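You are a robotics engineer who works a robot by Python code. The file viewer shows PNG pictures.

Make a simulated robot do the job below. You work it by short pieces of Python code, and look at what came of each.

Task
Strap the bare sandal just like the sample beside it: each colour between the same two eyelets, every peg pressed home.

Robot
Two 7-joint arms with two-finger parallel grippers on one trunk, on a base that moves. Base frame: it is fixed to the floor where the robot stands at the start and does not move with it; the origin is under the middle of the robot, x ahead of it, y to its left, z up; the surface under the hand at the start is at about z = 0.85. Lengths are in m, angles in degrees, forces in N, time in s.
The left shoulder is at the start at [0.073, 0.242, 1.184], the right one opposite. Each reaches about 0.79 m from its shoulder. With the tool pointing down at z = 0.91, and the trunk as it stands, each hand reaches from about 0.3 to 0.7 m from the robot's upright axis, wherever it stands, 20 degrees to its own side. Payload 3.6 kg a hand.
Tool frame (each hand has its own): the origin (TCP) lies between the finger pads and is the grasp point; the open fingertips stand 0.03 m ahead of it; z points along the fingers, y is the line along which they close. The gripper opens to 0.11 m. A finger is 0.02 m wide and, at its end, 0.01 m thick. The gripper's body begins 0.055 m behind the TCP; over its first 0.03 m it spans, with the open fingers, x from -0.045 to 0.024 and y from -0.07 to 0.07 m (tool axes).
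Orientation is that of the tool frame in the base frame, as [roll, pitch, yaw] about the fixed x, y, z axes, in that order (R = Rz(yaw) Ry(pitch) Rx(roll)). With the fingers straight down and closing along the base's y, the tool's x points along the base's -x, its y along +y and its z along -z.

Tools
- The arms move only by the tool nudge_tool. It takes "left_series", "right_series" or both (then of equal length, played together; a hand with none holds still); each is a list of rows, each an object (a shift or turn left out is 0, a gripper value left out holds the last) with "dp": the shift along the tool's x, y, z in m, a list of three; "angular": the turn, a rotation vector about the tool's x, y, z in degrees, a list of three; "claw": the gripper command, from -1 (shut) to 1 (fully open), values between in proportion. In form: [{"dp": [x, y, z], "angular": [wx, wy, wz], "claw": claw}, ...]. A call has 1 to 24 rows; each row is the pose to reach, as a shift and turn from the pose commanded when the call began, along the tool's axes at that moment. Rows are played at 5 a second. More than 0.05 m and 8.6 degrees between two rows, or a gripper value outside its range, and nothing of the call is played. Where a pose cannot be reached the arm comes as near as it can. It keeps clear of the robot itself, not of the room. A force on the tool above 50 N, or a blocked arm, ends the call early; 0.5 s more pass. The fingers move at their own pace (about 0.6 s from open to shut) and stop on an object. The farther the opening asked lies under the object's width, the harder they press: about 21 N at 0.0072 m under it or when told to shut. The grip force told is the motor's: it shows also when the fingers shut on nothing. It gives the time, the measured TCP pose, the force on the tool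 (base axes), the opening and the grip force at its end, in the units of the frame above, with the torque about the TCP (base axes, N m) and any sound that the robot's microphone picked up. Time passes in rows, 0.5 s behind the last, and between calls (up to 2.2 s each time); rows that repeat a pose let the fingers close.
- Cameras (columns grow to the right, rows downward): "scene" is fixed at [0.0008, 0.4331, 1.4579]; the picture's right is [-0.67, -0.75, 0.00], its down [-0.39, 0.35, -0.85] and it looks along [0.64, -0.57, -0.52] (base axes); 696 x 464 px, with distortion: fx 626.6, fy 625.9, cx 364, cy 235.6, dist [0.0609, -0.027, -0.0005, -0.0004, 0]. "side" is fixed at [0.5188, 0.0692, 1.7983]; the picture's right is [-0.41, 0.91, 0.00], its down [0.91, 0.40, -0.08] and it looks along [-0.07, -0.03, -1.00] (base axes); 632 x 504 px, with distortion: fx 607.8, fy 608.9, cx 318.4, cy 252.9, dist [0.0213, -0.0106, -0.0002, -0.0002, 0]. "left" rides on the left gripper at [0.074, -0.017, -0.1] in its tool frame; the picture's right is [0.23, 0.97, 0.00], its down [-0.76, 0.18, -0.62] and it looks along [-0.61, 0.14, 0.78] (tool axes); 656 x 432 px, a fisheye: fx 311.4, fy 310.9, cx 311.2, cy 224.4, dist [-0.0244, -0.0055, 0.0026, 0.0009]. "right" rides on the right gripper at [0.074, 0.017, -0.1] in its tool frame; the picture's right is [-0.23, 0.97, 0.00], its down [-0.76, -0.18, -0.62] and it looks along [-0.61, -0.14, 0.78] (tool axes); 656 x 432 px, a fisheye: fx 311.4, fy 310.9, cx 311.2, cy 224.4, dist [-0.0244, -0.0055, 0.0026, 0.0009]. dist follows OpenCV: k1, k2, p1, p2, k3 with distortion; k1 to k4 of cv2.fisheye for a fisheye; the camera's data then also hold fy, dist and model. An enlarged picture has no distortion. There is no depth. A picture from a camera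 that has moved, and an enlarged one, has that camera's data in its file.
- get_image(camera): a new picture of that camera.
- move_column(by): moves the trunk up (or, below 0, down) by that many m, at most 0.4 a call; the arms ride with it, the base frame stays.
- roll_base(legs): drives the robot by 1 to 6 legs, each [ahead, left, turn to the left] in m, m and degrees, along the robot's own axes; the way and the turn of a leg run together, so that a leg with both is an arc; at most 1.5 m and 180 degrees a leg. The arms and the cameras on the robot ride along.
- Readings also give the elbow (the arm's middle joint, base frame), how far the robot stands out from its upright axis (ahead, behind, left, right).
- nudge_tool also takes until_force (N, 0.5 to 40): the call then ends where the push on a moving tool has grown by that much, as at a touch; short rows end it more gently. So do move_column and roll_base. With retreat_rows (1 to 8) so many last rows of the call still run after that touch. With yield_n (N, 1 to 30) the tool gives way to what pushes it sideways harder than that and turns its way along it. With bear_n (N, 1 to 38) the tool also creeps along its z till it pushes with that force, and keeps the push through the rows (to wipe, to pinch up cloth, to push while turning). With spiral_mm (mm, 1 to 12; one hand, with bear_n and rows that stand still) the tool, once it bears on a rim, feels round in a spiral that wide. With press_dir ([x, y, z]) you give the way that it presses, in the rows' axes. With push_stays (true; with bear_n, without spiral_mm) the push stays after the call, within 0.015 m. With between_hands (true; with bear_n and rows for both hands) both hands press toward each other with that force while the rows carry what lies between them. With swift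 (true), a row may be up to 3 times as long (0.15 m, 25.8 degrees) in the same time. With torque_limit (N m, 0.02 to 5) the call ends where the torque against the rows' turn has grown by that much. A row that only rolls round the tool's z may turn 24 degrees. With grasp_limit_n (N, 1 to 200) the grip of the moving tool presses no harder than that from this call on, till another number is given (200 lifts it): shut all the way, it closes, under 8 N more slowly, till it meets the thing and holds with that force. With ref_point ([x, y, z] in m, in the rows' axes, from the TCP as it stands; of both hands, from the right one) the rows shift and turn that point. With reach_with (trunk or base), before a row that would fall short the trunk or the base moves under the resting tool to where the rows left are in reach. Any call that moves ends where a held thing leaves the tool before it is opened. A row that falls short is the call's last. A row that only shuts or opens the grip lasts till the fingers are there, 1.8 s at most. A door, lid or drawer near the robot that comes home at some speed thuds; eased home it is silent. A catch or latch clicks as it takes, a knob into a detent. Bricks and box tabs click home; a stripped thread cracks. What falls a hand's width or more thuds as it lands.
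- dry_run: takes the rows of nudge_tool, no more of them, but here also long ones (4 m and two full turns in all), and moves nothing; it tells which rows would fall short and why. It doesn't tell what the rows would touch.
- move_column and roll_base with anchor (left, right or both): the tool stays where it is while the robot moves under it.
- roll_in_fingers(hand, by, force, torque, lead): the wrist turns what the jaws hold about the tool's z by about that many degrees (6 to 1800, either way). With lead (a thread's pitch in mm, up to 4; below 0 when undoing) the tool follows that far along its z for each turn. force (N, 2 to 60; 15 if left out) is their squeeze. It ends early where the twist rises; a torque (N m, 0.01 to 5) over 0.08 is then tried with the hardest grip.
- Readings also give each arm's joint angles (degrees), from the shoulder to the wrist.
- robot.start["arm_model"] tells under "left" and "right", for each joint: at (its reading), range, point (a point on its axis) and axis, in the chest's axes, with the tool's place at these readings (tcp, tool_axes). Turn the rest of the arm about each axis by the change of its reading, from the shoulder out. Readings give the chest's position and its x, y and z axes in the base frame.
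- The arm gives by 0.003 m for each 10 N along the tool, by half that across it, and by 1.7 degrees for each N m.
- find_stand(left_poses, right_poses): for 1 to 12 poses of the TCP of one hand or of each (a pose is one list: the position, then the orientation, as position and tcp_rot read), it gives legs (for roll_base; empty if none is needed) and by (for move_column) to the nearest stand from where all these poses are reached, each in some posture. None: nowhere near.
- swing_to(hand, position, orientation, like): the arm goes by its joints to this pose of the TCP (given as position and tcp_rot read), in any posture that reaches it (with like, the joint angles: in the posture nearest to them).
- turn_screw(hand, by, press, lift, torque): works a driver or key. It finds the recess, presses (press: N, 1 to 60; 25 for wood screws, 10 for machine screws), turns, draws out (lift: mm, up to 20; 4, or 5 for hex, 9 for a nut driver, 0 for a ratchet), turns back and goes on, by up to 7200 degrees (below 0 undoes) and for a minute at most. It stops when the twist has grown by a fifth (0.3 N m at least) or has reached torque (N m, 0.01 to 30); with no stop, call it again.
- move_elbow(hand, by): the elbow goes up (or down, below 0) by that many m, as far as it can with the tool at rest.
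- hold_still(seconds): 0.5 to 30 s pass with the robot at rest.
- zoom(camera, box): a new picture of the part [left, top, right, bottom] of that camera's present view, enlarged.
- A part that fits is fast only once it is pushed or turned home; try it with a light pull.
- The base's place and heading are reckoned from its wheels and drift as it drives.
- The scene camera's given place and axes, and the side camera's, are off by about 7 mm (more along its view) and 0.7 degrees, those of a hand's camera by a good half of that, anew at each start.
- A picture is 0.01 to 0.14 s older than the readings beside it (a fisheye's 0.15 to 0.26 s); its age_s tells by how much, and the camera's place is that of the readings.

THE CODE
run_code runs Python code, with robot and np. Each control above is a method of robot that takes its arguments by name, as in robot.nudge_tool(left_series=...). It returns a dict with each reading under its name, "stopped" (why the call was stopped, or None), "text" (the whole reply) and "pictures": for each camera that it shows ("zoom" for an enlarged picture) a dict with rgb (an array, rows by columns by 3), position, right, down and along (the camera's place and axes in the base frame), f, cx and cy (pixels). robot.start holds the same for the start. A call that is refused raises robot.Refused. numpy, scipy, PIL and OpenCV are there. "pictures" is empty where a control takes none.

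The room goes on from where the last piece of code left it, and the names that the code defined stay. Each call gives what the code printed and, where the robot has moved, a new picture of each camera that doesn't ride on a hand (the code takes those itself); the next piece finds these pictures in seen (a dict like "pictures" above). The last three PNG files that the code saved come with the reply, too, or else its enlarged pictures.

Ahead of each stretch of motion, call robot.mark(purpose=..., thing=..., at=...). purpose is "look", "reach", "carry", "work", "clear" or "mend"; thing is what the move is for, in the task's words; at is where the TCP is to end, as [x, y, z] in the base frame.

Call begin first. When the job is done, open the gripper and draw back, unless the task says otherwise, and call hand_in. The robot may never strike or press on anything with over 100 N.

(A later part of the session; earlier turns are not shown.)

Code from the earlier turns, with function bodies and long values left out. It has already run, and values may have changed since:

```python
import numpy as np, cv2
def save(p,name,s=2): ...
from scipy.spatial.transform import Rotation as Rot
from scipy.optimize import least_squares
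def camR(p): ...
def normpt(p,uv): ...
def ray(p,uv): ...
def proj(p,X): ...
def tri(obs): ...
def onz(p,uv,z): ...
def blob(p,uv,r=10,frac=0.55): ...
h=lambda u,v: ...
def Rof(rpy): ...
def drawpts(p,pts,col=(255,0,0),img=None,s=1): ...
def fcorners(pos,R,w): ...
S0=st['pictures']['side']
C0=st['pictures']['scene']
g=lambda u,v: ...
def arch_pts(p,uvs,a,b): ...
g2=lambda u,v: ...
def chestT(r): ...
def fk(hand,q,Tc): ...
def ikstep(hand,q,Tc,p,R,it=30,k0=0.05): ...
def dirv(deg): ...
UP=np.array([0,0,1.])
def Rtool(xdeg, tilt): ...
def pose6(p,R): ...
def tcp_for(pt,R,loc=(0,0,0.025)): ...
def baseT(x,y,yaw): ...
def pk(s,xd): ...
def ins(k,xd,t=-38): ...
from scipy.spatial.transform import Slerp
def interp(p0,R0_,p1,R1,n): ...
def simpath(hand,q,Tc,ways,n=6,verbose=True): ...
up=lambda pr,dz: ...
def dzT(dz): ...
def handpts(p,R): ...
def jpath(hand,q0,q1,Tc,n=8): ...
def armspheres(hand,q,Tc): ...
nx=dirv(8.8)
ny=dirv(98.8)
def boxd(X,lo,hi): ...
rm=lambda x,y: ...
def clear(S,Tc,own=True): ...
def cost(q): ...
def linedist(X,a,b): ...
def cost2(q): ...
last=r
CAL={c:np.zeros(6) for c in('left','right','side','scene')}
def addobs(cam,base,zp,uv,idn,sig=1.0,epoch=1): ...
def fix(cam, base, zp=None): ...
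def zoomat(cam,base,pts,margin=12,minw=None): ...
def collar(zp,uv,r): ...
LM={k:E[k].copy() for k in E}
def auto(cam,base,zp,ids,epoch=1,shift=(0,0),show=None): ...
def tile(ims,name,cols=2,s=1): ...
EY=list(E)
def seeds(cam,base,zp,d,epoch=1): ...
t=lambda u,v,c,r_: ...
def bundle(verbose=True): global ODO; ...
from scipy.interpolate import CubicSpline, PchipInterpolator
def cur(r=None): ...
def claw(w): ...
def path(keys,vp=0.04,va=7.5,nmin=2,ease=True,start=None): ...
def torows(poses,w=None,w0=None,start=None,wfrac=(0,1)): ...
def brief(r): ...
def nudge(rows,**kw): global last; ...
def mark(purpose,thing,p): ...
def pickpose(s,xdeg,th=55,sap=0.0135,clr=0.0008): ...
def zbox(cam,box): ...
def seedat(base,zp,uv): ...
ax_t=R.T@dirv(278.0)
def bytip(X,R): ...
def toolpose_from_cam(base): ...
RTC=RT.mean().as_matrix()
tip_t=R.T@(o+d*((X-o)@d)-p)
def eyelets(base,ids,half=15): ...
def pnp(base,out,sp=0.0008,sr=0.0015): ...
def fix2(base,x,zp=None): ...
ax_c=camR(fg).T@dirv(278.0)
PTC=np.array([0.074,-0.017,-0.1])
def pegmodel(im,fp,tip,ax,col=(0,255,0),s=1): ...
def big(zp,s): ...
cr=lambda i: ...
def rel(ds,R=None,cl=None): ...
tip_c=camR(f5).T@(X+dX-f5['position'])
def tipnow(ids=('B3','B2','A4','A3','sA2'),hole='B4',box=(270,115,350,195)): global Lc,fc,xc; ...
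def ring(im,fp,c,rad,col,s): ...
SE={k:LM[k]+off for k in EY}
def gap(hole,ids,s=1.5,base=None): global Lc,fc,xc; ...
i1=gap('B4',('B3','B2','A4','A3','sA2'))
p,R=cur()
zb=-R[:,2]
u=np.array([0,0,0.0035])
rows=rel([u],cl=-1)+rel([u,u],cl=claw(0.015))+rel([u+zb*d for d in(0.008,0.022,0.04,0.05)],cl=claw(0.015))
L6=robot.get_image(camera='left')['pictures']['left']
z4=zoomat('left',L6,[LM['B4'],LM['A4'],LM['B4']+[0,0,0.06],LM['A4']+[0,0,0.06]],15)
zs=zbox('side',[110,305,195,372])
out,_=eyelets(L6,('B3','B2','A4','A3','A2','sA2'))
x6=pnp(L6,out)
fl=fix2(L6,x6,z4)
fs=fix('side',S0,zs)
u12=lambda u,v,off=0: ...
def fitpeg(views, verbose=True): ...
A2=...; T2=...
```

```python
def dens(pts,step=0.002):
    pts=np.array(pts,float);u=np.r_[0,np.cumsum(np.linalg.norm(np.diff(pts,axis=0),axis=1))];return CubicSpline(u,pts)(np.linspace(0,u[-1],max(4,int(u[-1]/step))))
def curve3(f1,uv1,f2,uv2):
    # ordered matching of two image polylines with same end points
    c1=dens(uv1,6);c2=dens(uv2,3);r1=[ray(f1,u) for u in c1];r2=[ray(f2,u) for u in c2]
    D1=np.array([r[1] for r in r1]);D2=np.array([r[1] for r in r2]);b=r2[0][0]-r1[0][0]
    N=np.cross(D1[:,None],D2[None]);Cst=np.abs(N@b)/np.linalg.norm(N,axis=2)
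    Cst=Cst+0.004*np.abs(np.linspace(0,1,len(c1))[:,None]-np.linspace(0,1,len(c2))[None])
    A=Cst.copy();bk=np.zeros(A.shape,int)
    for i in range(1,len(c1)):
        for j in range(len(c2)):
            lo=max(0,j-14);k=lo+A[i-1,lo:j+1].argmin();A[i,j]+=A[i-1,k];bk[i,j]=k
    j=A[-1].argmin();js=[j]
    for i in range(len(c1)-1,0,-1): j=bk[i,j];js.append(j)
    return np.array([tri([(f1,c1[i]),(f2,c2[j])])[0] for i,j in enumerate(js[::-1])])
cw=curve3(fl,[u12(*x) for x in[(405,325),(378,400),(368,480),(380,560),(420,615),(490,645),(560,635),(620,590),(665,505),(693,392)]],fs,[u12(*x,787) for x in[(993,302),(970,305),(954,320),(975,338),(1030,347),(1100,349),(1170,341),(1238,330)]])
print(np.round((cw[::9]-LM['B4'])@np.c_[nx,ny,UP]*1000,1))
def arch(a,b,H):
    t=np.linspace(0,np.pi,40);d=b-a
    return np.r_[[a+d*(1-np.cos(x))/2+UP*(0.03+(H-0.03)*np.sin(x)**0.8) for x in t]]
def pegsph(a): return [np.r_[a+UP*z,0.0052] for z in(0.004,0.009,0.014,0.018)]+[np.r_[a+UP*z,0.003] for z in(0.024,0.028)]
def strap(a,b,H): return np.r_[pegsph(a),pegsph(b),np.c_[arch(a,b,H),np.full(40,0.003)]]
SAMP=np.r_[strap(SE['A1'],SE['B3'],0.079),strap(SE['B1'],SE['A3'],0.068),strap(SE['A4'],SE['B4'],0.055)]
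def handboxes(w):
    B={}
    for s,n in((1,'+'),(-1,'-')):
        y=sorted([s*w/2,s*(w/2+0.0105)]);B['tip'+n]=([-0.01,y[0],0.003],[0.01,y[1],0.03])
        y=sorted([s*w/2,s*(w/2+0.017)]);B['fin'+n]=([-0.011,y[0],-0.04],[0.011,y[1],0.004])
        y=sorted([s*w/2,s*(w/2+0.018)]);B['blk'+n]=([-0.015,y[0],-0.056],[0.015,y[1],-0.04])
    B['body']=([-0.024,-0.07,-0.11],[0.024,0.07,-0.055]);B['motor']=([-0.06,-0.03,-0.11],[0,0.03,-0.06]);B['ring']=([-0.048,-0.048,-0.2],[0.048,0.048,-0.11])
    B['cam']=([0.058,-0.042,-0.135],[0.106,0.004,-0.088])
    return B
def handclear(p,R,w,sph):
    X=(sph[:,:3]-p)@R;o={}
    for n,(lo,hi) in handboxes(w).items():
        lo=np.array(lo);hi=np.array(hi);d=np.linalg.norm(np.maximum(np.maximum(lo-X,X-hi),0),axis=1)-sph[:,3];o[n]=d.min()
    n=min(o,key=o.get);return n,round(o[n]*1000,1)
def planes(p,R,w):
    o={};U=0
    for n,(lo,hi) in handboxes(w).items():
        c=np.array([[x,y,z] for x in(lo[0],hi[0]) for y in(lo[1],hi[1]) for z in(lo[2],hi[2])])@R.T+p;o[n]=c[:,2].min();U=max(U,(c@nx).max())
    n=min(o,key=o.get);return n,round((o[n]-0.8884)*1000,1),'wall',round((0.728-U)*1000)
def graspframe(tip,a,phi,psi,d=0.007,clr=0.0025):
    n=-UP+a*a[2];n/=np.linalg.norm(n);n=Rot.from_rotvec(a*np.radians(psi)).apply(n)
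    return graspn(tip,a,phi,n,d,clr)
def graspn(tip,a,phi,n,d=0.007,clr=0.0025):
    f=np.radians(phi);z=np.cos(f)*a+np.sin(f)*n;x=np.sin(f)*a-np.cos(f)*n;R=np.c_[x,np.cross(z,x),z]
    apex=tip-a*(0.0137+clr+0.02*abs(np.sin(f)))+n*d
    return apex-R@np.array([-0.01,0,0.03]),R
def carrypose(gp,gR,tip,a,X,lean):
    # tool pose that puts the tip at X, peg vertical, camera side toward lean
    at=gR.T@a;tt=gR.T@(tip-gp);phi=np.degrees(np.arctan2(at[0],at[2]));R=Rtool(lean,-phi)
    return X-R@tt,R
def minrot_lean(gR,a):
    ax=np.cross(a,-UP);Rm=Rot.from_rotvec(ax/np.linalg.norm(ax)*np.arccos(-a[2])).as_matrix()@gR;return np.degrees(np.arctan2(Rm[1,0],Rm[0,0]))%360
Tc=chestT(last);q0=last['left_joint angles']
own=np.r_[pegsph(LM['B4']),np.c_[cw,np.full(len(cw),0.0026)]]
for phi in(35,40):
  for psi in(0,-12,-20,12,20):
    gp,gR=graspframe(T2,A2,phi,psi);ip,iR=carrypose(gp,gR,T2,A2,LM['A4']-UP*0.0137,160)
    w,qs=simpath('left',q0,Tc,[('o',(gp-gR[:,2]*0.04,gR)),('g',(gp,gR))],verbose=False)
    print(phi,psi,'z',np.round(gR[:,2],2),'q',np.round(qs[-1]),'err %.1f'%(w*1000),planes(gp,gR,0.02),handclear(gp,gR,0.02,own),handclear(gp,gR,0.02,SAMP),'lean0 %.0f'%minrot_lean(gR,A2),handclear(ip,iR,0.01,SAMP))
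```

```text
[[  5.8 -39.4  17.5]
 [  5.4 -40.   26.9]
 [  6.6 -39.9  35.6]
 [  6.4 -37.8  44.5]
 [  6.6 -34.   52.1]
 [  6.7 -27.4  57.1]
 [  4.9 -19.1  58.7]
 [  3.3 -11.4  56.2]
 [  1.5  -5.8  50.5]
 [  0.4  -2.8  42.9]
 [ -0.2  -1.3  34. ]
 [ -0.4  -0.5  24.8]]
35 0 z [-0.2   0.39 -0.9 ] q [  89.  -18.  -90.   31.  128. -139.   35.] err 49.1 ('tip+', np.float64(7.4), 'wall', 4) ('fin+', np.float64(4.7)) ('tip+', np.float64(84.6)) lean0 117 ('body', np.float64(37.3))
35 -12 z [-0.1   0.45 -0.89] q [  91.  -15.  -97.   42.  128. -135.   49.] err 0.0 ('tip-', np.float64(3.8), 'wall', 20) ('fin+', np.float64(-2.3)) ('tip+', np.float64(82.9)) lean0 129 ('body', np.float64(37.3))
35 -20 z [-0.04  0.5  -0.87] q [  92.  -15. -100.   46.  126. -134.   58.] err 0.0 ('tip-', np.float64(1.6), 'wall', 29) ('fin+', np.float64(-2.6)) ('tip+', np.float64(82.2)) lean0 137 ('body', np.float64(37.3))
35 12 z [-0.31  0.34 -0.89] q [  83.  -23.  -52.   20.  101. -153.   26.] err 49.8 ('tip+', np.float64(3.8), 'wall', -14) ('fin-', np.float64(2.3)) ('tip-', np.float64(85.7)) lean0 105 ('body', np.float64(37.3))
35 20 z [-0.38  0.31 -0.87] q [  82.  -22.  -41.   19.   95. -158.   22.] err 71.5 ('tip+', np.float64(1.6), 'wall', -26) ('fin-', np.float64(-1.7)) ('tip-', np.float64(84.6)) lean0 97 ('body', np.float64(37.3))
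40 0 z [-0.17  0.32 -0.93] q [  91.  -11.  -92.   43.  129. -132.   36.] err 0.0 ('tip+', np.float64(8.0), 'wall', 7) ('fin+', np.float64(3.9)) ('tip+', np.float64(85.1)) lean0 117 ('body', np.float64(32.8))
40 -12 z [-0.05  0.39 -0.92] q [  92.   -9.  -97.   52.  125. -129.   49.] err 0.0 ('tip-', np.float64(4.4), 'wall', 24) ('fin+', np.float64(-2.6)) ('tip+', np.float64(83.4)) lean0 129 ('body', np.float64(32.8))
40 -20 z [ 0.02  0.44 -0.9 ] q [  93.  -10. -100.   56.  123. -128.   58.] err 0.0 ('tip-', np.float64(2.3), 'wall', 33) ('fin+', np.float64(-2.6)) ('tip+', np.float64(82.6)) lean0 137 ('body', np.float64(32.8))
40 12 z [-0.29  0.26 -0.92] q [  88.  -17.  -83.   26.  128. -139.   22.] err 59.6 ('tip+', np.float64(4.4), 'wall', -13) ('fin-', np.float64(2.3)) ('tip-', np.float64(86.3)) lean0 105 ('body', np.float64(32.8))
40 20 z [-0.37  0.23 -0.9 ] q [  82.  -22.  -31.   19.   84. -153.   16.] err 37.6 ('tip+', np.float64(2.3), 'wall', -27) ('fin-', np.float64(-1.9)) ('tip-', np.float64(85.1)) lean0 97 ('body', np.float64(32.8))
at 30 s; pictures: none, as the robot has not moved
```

```python
def azel(az,tilt): return dirv(az)*np.sin(np.radians(tilt))-UP*np.cos(np.radians(tilt))
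Av=azel(107,61);Tv=T2-A2*0.025+Av*0.025
gp,gR=graspframe(Tv,Av,38,-4)
print(gp,gR[:,2],planes(gp,gR,0.024),handclear(gp,gR,0.024,own),handclear(gp,gR,0.01,own),minrot_lean(gR,Av))
for lean in(70,80,90,100,120,140,145,150,155,160):
    ip,iR=carrypose(gp,gR,Tv,Av,LM['A4']-UP*0.0137,lean);print(lean,handclear(ip,iR,0.01,SAMP),planes(ip,iR,0.01))
p,R=cur()
pre=(gp-gR[:,2]*0.06,gR)
k1=(np.array([0.625,-0.14,0.995]),Rtool(155,-12))
ps=path([k1,pre]);print(len(ps))
for pp,RR in ps: print(np.round(pp,3),handclear(pp,RR,0.024,np.r_[own,SAMP]),planes(pp,RR,0.024)[3])
full=ps+[(gp-gR[:,2]*0.03,gR),(gp,gR)]
print(robot.dry_run(left_series=torows(full))['text'])
```

```text
[ 0.6631 -0.1514  0.9277] [-0.0734  0.3869 -0.9192] ('tip-', np.float64(6.4), 'wall', 21) ('fin+', np.float64(3.5)) ('fin+', np.float64(-2.6)) 111.0
70 ('cam', np.float64(25.8)) ('tip+', np.float64(2.5), 'wall', -30)
80 ('cam', np.float64(1.8)) ('tip+', np.float64(2.5), 'wall', -4)
90 ('cam', np.float64(-3.0)) ('tip+', np.float64(2.5), 'wall', 14)
100 ('cam', np.float64(-3.0)) ('tip+', np.float64(2.5), 'wall', 30)
120 ('cam', np.float64(-3.0)) ('tip+', np.float64(2.5), 'wall', 46)
140 ('cam', np.float64(15.3)) ('tip+', np.float64(2.5), 'wall', 69)
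145 ('cam', np.float64(29.1)) ('tip+', np.float64(2.5), 'wall', 75)
150 ('body', np.float64(35.0)) ('tip+', np.float64(2.5), 'wall', 82)
155 ('body', np.float64(33.7)) ('tip+', np.float64(2.5), 'wall', 85)
160 ('body', np.float64(34.6)) ('tip+', np.float64(2.5), 'wall', 86)
15
[ 0.608 -0.121  0.96 ] ('tip-', np.float64(23.1)) 119
[ 0.611 -0.124  0.97 ] ('tip+', np.float64(22.6)) 116
[ 0.614 -0.128  0.98 ] ('tip+', np.float64(23.2)) 105
[ 0.617 -0.132  0.987] ('tip+', np.float64(24.0)) 96
[ 0.62  -0.135  0.992] ('tip+', np.float64(23.9)) 86
[ 0.624 -0.139  0.995] ('tip+', np.float64(22.2)) 78
[ 0.628 -0.143  0.995] ('tip+', np.float64(19.5)) 71
[ 0.633 -0.147  0.995] ('tip+', np.float64(17.8)) 63
[ 0.638 -0.152  0.994] ('tip+', np.float64(17.0)) 54
[ 0.643 -0.156  0.994] ('tip+', np.float64(16.3)) 46
[ 0.648 -0.16   0.992] ('tip+', np.float64(15.9)) 38
[ 0.654 -0.165  0.99 ] ('tip+', np.float64(16.1)) 31
[ 0.66  -0.169  0.987] ('tip+', np.float64(16.2)) 26
[ 0.665 -0.173  0.984] ('tip+', np.float64(16.8)) 22
[ 0.668 -0.175  0.983] ('tip+', np.float64(17.4)) 20
every row is in reach
at 30 s; pictures: scene, side
```

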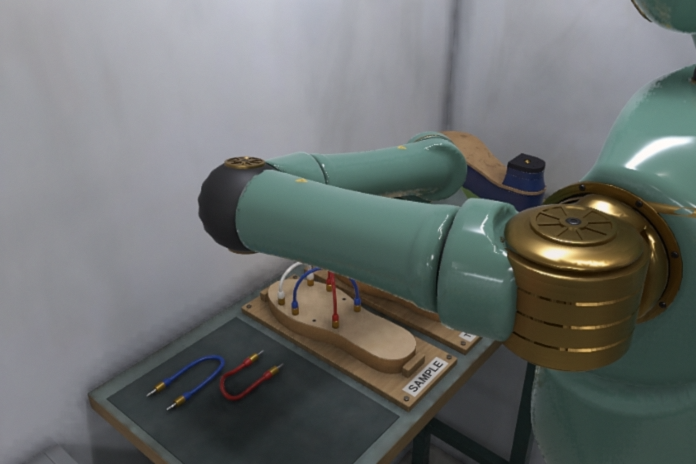

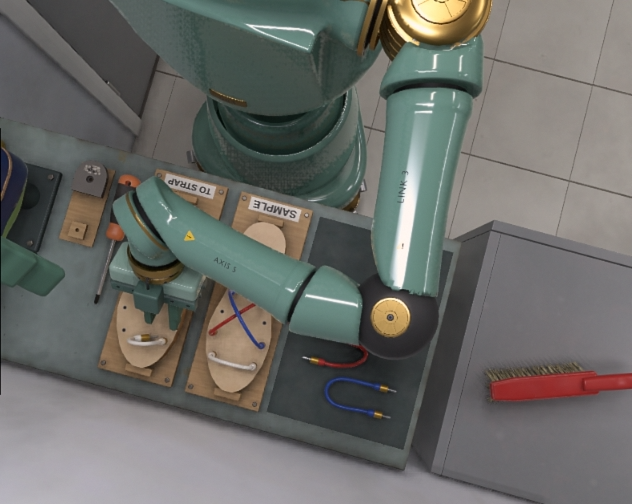

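```python
mark('reach','white strap, second peg',gp)
ps=path([k1,pre]);ps=ps[:-1]+[(gp-gR[:,2]*0.05,gR),(gp-gR[:,2]*0.035,gR),(gp-gR[:,2]*0.03,gR)]
nudge(torows(ps,w=0.026))
L7=robot.get_image(camera='left')['pictures']['left'];save(L7,'L',1.6)
fp=fix('left',L7);print({k:np.round(proj(fp,LM[k])[0]) for k in EY+['sA2','sB2']})
z4=zoomat('left',L7,[T2,T2-A2*0.036,LM['B4']],35);zs=zbox('side',[105,300,195,372])
tile([pegmodel(big(z4,1.2),fix('left',L7,z4),T2,A2,s=1.2),big(zs,1.2)],'t',2,1)
```

```text
{'t': 34.2, 'stopped': None, 'left_position': [0.6659, -0.1645, 0.9558], 'left_tcp_rot': [176.6, -22.9, 110.1], 'left_ft_force': [-0.6, 0.4, -0.7], 'left_wrist_torque': [0.0, 0.03, 0.02], 'left_width': 0.0255, 'left_gripper_force': 0.1, 'left_joint angles': [94.6, -12.6, -94.5, 46.7, 130.4, -134.4, 34.2], 'left_elbow': [0.493, -0.0193, 1.1609]}
["left joints allow a turn about the tool's z of: [220.0, -160.0]"]
{'A1': array([136., 141.]), 'A2': array([178., 168.]), 'A3': array([225., 191.]), 'A4': array([280., 196.]), 'B1': array([162.,  66.]), 'B2': array([216.,  65.]), 'B3': array([270.,  74.]), 'B4': array([319.,  99.]), 'sA2': array([265., -32.]), 'sB2': array([305., -91.])}
at 34 s; pictures: scene, side, L.png, t.png
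```

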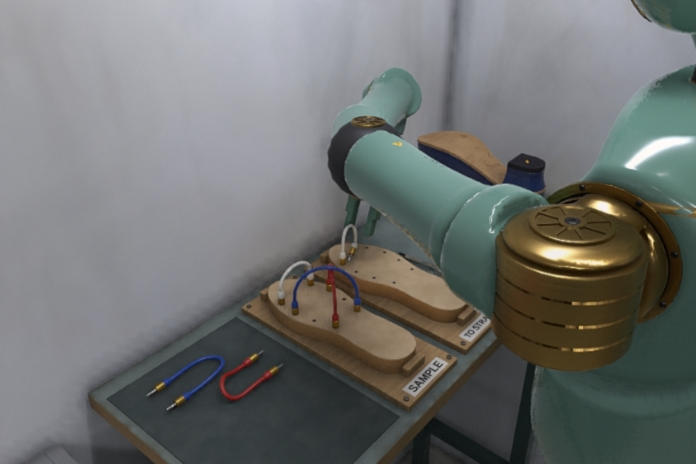

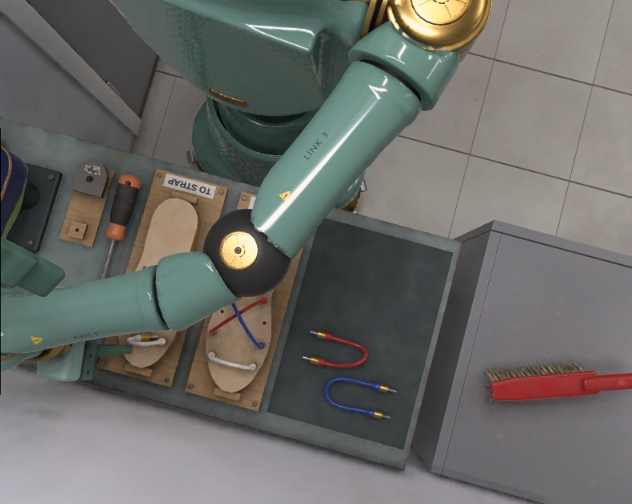

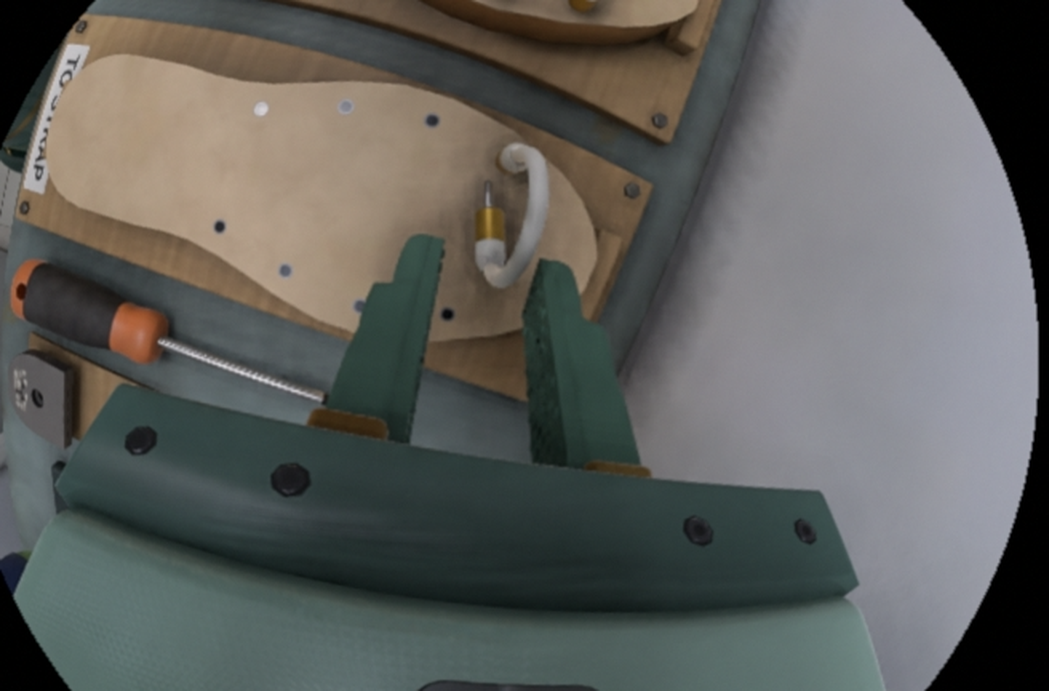

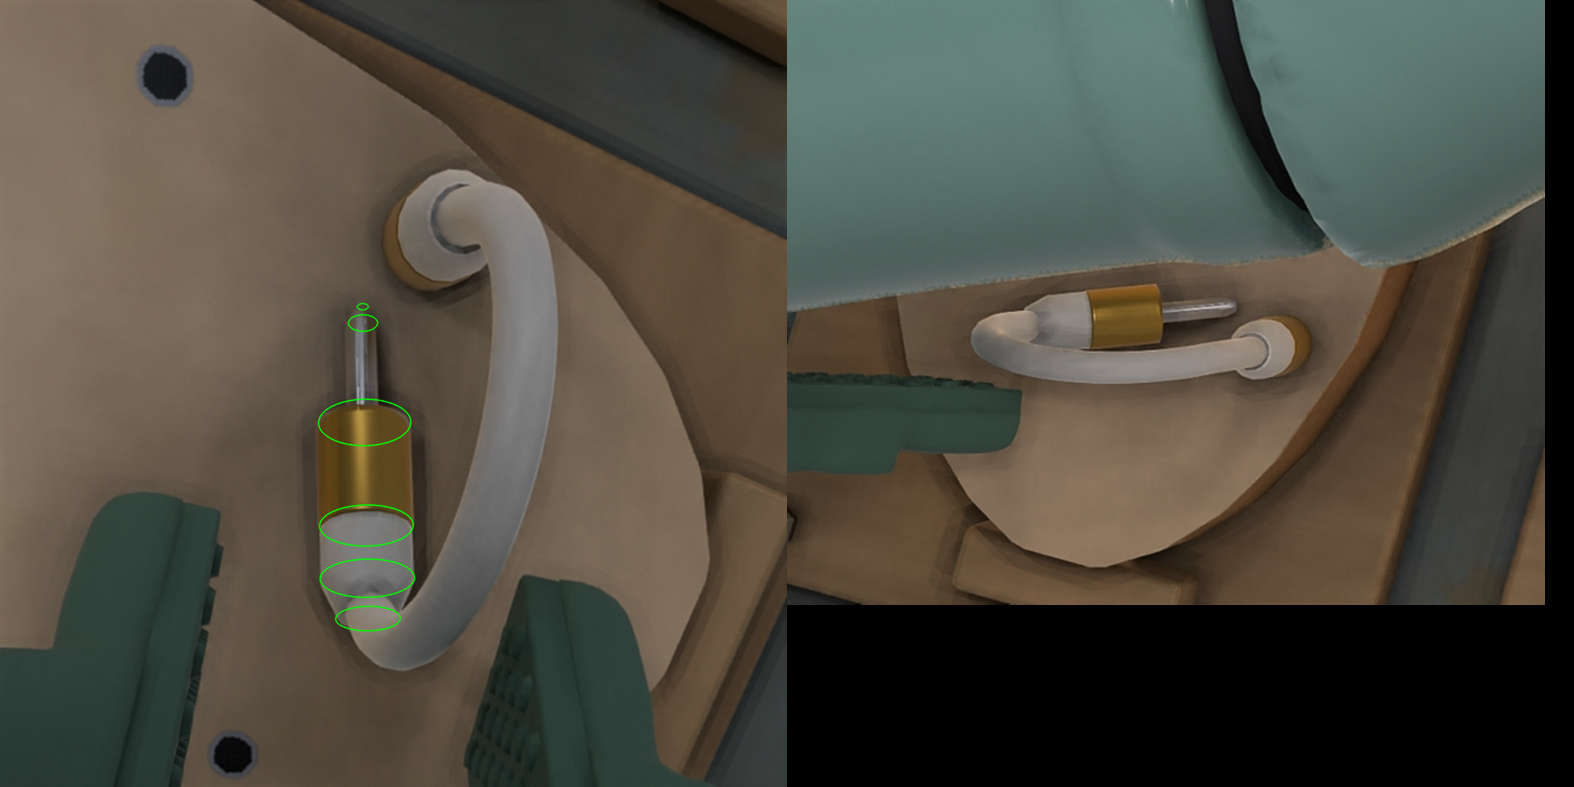

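```python
def locate(ids):
    global Lc,xc,fc,pc,Rc
    Lc=robot.get_image(camera='left')['pictures']['left'];out,_=eyelets(Lc,ids);xc=pnp(Lc,out);fc=fix2(Lc,xc)
    Rm=RTC@Rot.from_rotvec(CAL['left'][3:]).as_matrix();pm=PTC+RTC@CAL['left'][:3]
    Rc=camR(fc)@Rm.T;U,_,V=np.linalg.svd(Rc);Rc=U@V;pc=fc['position']-Rc@pm
    print('tool by camera',pc,'reading',last['left_position']);return pc,Rc
s0=locate(('A1','A2','A4','B3'))
ps=[(gp-gR[:,2]*d,gR) for d in(0.024,0.018,0.012,0.007,0.003,0.0)]
nudge(torows(ps,start=s0,w=0.022,wfrac=(0.5,1)),until_force=3)
locate(('A1','A2','B3'));print('err',pc-gp)
z4=zbox('left',[240,115,370,245]);zs=zbox('side',[105,300,195,372])
tile([pegmodel(big(z4,1.2),fix2(Lc,xc,z4),T2,A2,s=1.2),big(zs,1.2)],'t',2,1)
```

```text
pnp [-0.48  0.58  1.11] [0.02 0.03 0.01] res 0.08
tool by camera [ 0.6642 -0.1635  0.9561] reading [0.6659, -0.1645, 0.9558]
{'t': 36.3, 'stopped': None, 'left_position': [0.6634, -0.1513, 0.9281], 'left_tcp_rot': [176.0, -22.7, 110.2], 'left_ft_force': [-0.3, -0.4, 0.2], 'left_wrist_torque': [0.0, -0.03, 0.03], 'left_width': 0.0223, 'left_gripper_force': 0.1, 'left_joint angles': [91.6, -9.8, -95.0, 50.2, 125.5, -130.8, 33.3], 'left_elbow': [0.4955, -0.0016, 1.1433]}
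["left joints allow a turn about the tool's z of: [220.0, -160.0]"]
pnp [-0.23  0.93  0.07] [0.03 0.01 0.05] res 0.05
tool by camera [ 0.6625 -0.1512  0.9281] reading [0.6634, -0.1513, 0.9281]
err [-0.0007  0.0002  0.0004]
at 36 s; pictures: scene, side, t.png
```

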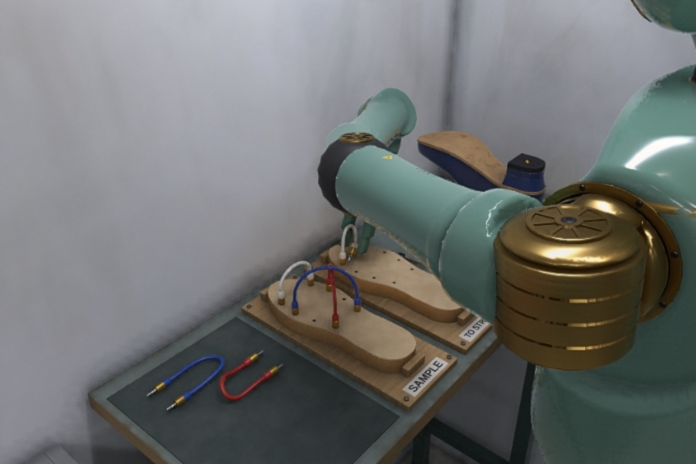

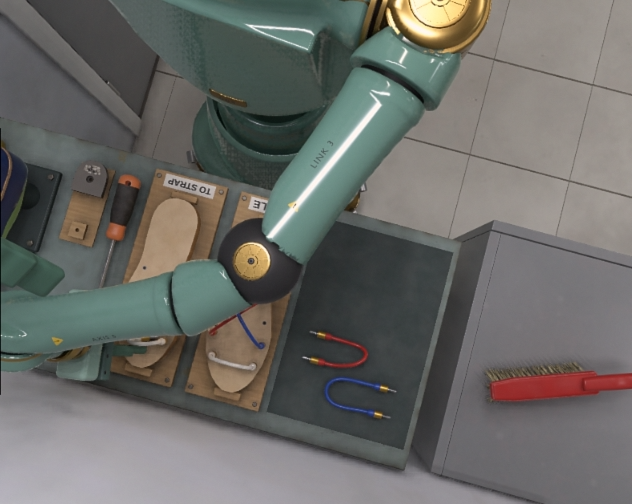

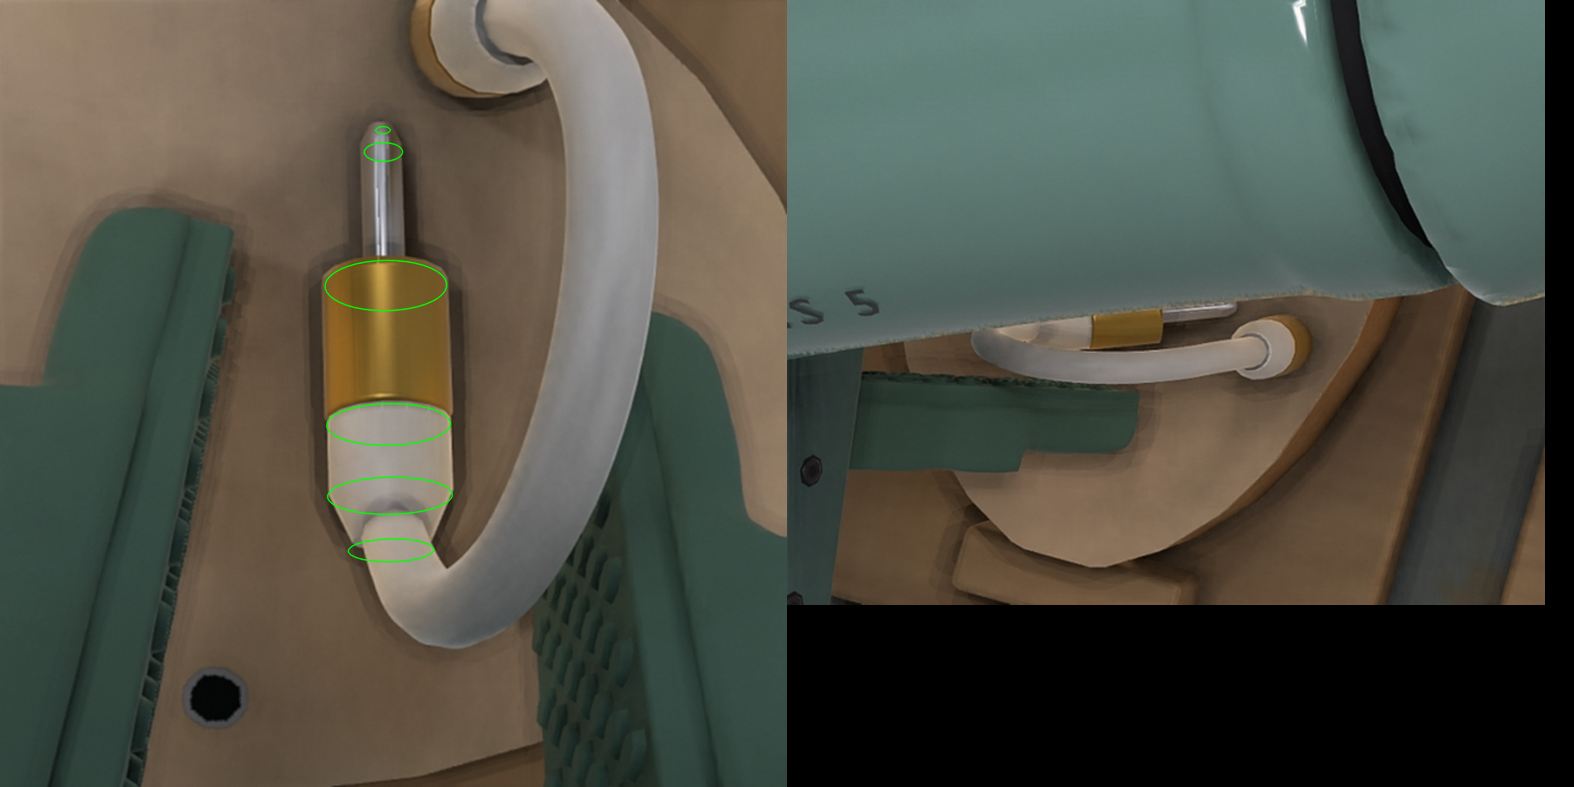

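```python
nudge([{'claw':claw(0.012)},{'claw':-1},{'claw':-1},{'claw':-1}])
locate(('A1','A2','B3'))
z4=zbox('left',[240,115,370,245]);zs=zbox('scene',[325,215,395,275])
tile([pegmodel(big(z4,1.2),fix2(Lc,xc,z4),Tv,Av,s=1.2),pegmodel(big(zs,1.2),fix('scene',C0,zs),Tv,Av,s=1.2)],'t',2,1)
```

```text
{'t': 37.7, 'stopped': None, 'left_position': [0.6636, -0.1511, 0.9282], 'left_tcp_rot': [176.2, -22.7, 110.2], 'left_ft_force': [0.1, -0.1, 0.8], 'left_wrist_torque': [-0.03, -0.03, 0.0], 'left_width': 0.0089, 'left_gripper_force': 20.9, 'left_joint angles': [91.6, -9.8, -94.9, 50.1, 125.5, -130.8, 33.2], 'left_elbow': [0.4955, -0.0016, 1.1433]}
['left_mean force: [0.25, -0.23, 0.21]', 'right_mean force: [0.07, -0.08, 0.08]', "left joints allow a turn about the tool's z of: [220.0, -160.0]"]
pnp [0.12 0.47 0.06] [ 0.02 -0.    0.04] res 0.05
tool by camera [ 0.663  -0.1516  0.9282] reading [0.6636, -0.1511, 0.9282]
at 38 s; pictures: scene, side, t.png
```

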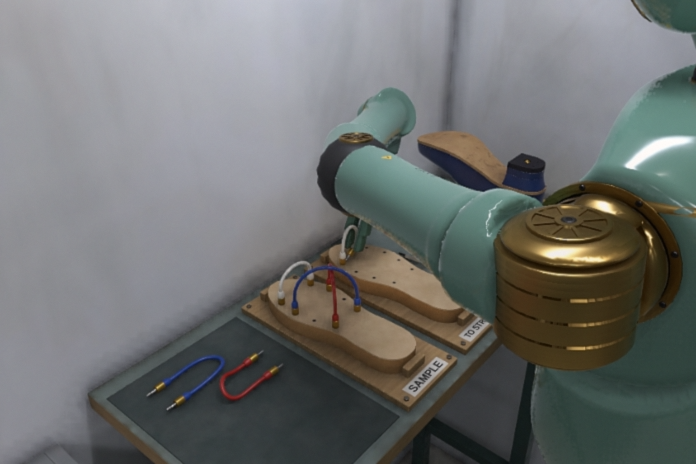

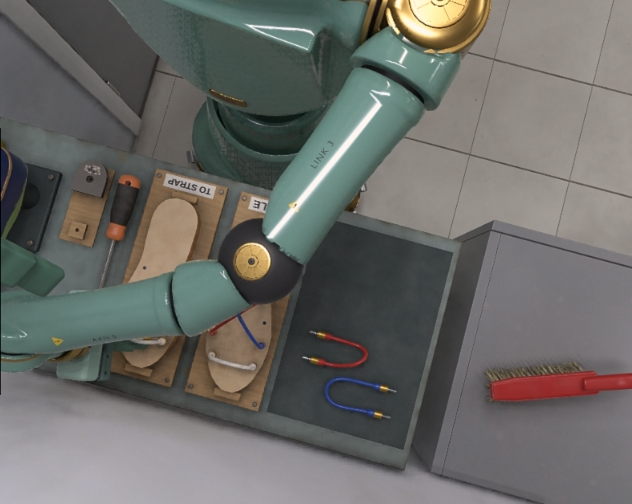

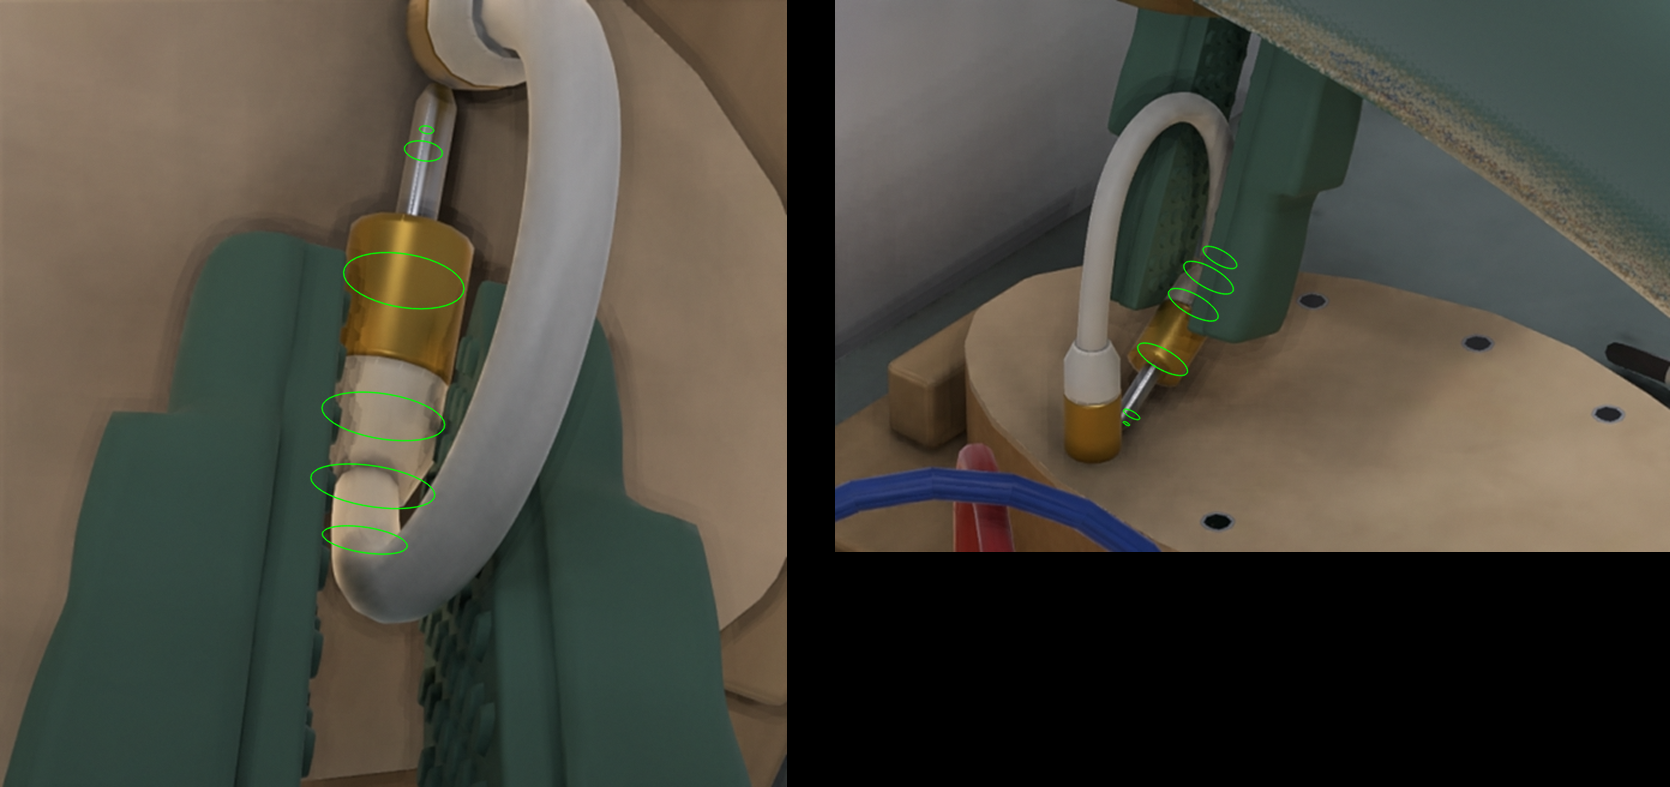

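```python
def pegedges(zp,fp,tip,ax):
    pass
fl=fix2(Lc,xc,z4);fsn=fix('scene',C0,zs)
def silfit(views,tip,ax,extra=None,prior=0.004):
    # views: (fp, list of (kind, s, radius, pixel)); kind 'ring': pixel lies on ring outline, 'side': on cylinder silhouette, 'pt': axis point
    def res(x):
        a=x[3:]/np.linalg.norm(x[3:]);t=x[:3];r_=[(np.linalg.norm(x[3:])-1)*1000]
        u=np.cross(a,[0.3,0.9,0.1]);u/=np.linalg.norm(u);v=np.cross(a,u);th_=np.linspace(0,2*np.pi,721)
        for fp,fs_ in views:
            for kind,s,rad,uv in fs_:
                o,d=ray(fp,uv)
                if kind=='pt': r_+=list(np.cross(t-a*s-o,d)/0.0002)
                elif kind=='side': n=np.cross(a,d);r_.append((abs((t-o)@n)/np.linalg.norm(n)-rad)/0.0001)
                else:
                    Pn=t-a*s+rad*(np.outer(np.cos(th_),u)+np.outer(np.sin(th_),v));r_.append(np.linalg.norm(np.cross(Pn-o,d),axis=1).min()/0.00015)
        if extra: r_+=extra(t,a)
        return np.r_[r_,(t-tip)/prior,(a-ax)/0.2]
    s=least_squares(res,np.r_[tip,ax],x_scale=[.001]*3+[.03]*3,diff_step=None,jac='3-point');a=s.x[3:]/np.linalg.norm(s.x[3:])
    print('tip',s.x[:3],'axis',a,'az %.1f tilt %.1f'%(np.degrees(np.arctan2(a[1],a[0])),np.degrees(np.arccos(-a[2]))),'res',np.round(s.fun[1:-6],1));return s.x[:3],a
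v1=[('pt',0,0,u12(440,88)),('ring',0.0137,0.005,u12(410,212)),('ring',0.0137,0.005,u12(460,226)),('ring',0.0137,0.005,u12(360,219)),('ring',0.0257,0.005,u12(395,356)),('ring',0.0257,0.005,u12(430,366)),('side',0,0.005,u12(472,260)),('side',0,0.005,u12(452,360)),('side',0,0.005,u12(346,245)),('side',0,0.0016,u12(400,190)),('side',0,0.0016,u12(441,195))]
v2=[('side',0,0.0016,u12(1124,395,835)),('side',0,0.0016,u12(1140,398,835)),('side',0,0.005,u12(1140,335,835)),('side',0,0.005,u12(1194,358,835)),('ring',0.0137,0.005,u12(1165,386,835)),('ring',0.0137,0.005,u12(1130,362,835)),('ring',0.0257,0.005,u12(1175,303,835))]
T3,A3_=silfit([(fl,v1),(fsn,v2)],Tv+Av*0.003,Av,lambda t,a:[(t[2]-0.889)/0.0005])
tile([pegmodel(big(z4,1.2),fl,T3,A3_,s=1.2),pegmodel(big(zs,1.2),fsn,T3,A3_,s=1.2)],'t',2,1)
tt=Rc.T@(T3-pc);at=Rc.T@A3_;print('tool',tt,at,np.degrees(np.arctan2(at[0],at[2])))
apx=np.array([-0.01,0,0.03]);print('apex s',(tt-apx)@at-0.0137,'apex dist',np.linalg.norm(np.cross(apx-tt,at)))
```

```text
tip [ 0.6547 -0.1177  0.8893] axis [-0.2305  0.8777 -0.4202] az 104.7 tilt 65.2 res [-1.8  0.6 -0.2  0.6  1.5  1.8  0.1  1.3  1.2  0.9  2.   1.9 -0.1 -0.9 -4.5  0.5  2.5  1.1  1.3  2.8  0.5]
tool [0.0169 0.0006 0.0494] [0.6705 0.0373 0.741 ] 42.14230844107219
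apex s 0.018757140071313644 apex dist 0.0069184534239543904
at 38 s; pictures: t.png
```

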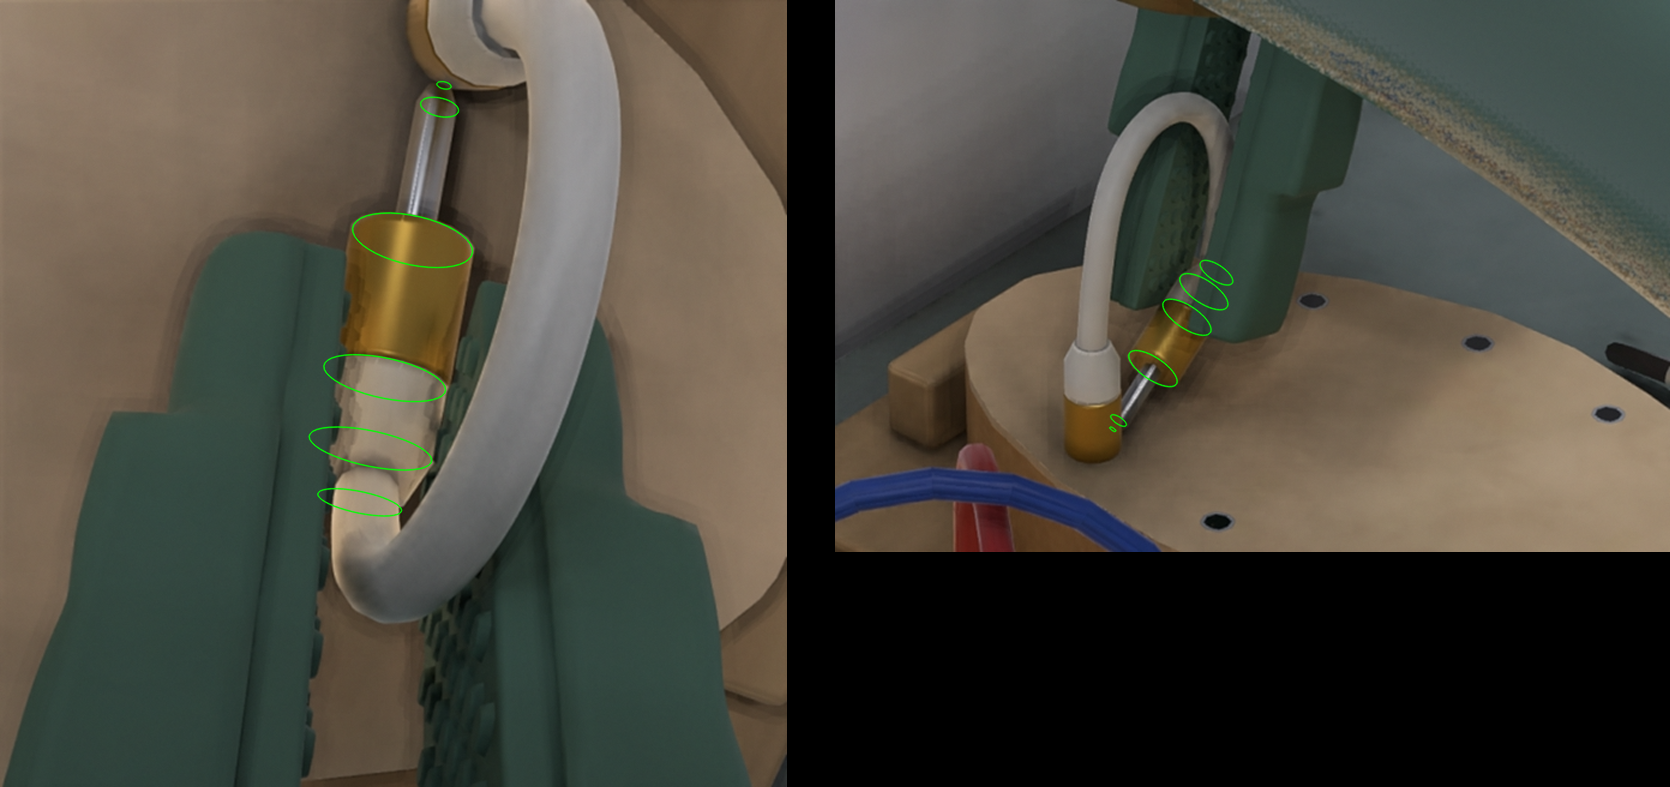

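```python
def sethand(T,A):
    global tip_t,ax_t,tip_c,ax_c
    tip_t=Rc.T@(T-pc);ax_t=Rc.T@A;tip_c=camR(fc).T@(T-fc['position']);ax_c=camR(fc).T@A
def upright(lean):
    R=Rtool(lean,-np.degrees(np.arctan2(ax_t[0],ax_t[2])));a=R@ax_t;v=np.cross(a,-UP)
    return Rot.from_rotvec(v).as_matrix()@R
sethand(T3,A3_);ax_t[1]*=0.5;ax_t/=np.linalg.norm(ax_t);ax_c=camR(fc).T@Rc@ax_t
Rin=upright(150);H=LM['A4']
sl=Slerp([0,1],Rot.from_matrix([Rc,Rin]))
k1=bytip(T3+[0.001,-0.008,0.006],sl(0.1).as_matrix());k2=bytip(0.5*(T3+H)+[0,0,0.011],Rtool(137,-10));k3=bytip(H+[0,0,0.007],Rin)
ps=path([k1,k2,k3],start=(pc,Rc),vp=0.02);print(len(ps))
for pp,RR in ps: print(np.round(pp+RR@tip_t,3),handclear(pp,RR,0.01,np.r_[SAMP,pegsph(LM['B4'])]),planes(pp,RR,0.01))
rows=torows(ps,start=(pc,Rc));print(robot.dry_run(left_series=rows)['text'])
```

```text
12
[ 0.655 -0.123  0.893] ('tip+', np.float64(17.8)) ('tip-', np.float64(12.8), 'wall', 23)
[ 0.656 -0.128  0.896] ('tip+', np.float64(21.8)) ('tip-', np.float64(18.9), 'wall', 24)
[ 0.656 -0.132  0.898] ('tip+', np.float64(23.9)) ('tip-', np.float64(23.6), 'wall', 24)
[ 0.656 -0.136  0.899] ('tip+', np.float64(24.8)) ('tip-', np.float64(28.0), 'wall', 24)
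[ 0.657 -0.14   0.9  ] ('tip+', np.float64(25.4)) ('tip-', np.float64(30.8), 'wall', 26)
[ 0.658 -0.144  0.9  ] ('tip+', np.float64(26.7)) ('tip-', np.float64(31.8), 'wall', 29)
[ 0.661 -0.149  0.899] ('tip+', np.float64(28.6)) ('tip+', np.float64(31.3), 'wall', 35)
[ 0.663 -0.154  0.898] ('tip+', np.float64(30.2)) ('tip+', np.float64(30.5), 'wall', 45)
[ 0.664 -0.16   0.898] ('fin+', np.float64(30.0)) ('tip+', np.float64(29.5), 'wall', 56)
[ 0.664 -0.166  0.897] ('fin+', np.float64(29.2)) ('tip+', np.float64(28.2), 'wall', 69)
[ 0.664 -0.171  0.896] ('fin+', np.float64(29.6)) ('tip+', np.float64(26.7), 'wall', 80)
[ 0.663 -0.173  0.895] ('fin+', np.float64(30.1)) ('tip+', np.float64(25.8), 'wall', 84)
every row is in reach
at 38 s; pictures: scene, side
```

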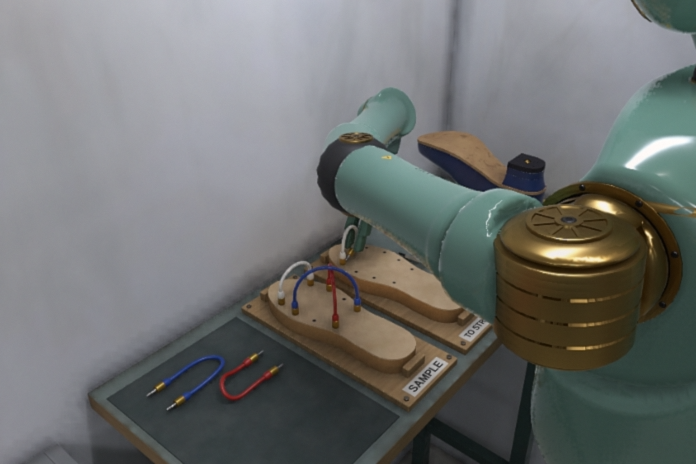

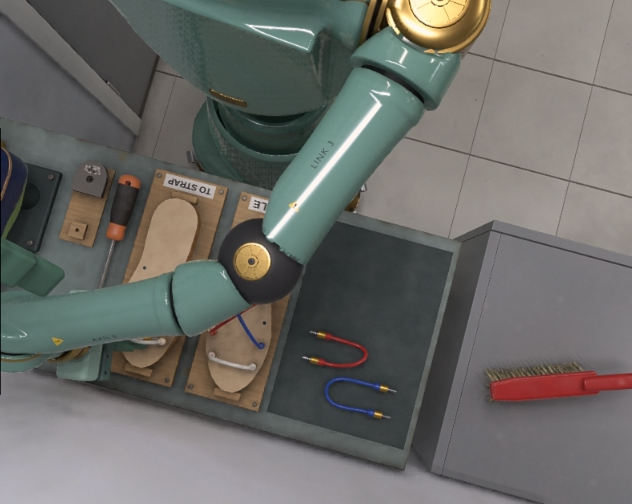

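```python
mark('carry','white strap, second peg',k3[0])
nudge(rows)
Lc=robot.get_image(camera='left')['pictures']['left'];save(Lc,'L',1.6)
fp=fix('left',Lc);print({k:np.round(proj(fp,LM[k])[0]) for k in EY+['sA2','sB2']})
```

```text
{'t': 40.5, 'stopped': None, 'left_position': [0.6478, -0.1637, 0.944], 'left_tcp_rot': [-178.5, 42.0, 151.1], 'left_ft_force': [0.6, 0.9, 0.7], 'left_wrist_torque': [0.01, -0.02, 0.01], 'left_width': 0.0089, 'left_gripper_force': 20.9, 'left_joint angles': [75.5, 24.4, -81.9, 109.9, 60.0, -80.4, 77.7], 'left_elbow': [0.4611, 0.1797, 1.0662]}
["left joints allow a turn about the tool's z of: [310.0, -130.0]"]
{'A1': array([180., -29.]), 'A2': array([225.,  32.]), 'A3': array([266.,  78.]), 'A4': array([316., 111.]), 'B1': array([ 312., -100.]), 'B2': array([397., -20.]), 'B3': array([438.,  50.]), 'B4': array([441., 101.]), 'sA2': array([630., -10.]), 'sB2': array([-118.,  404.])}
at 40 s; pictures: scene, side, L.png
```

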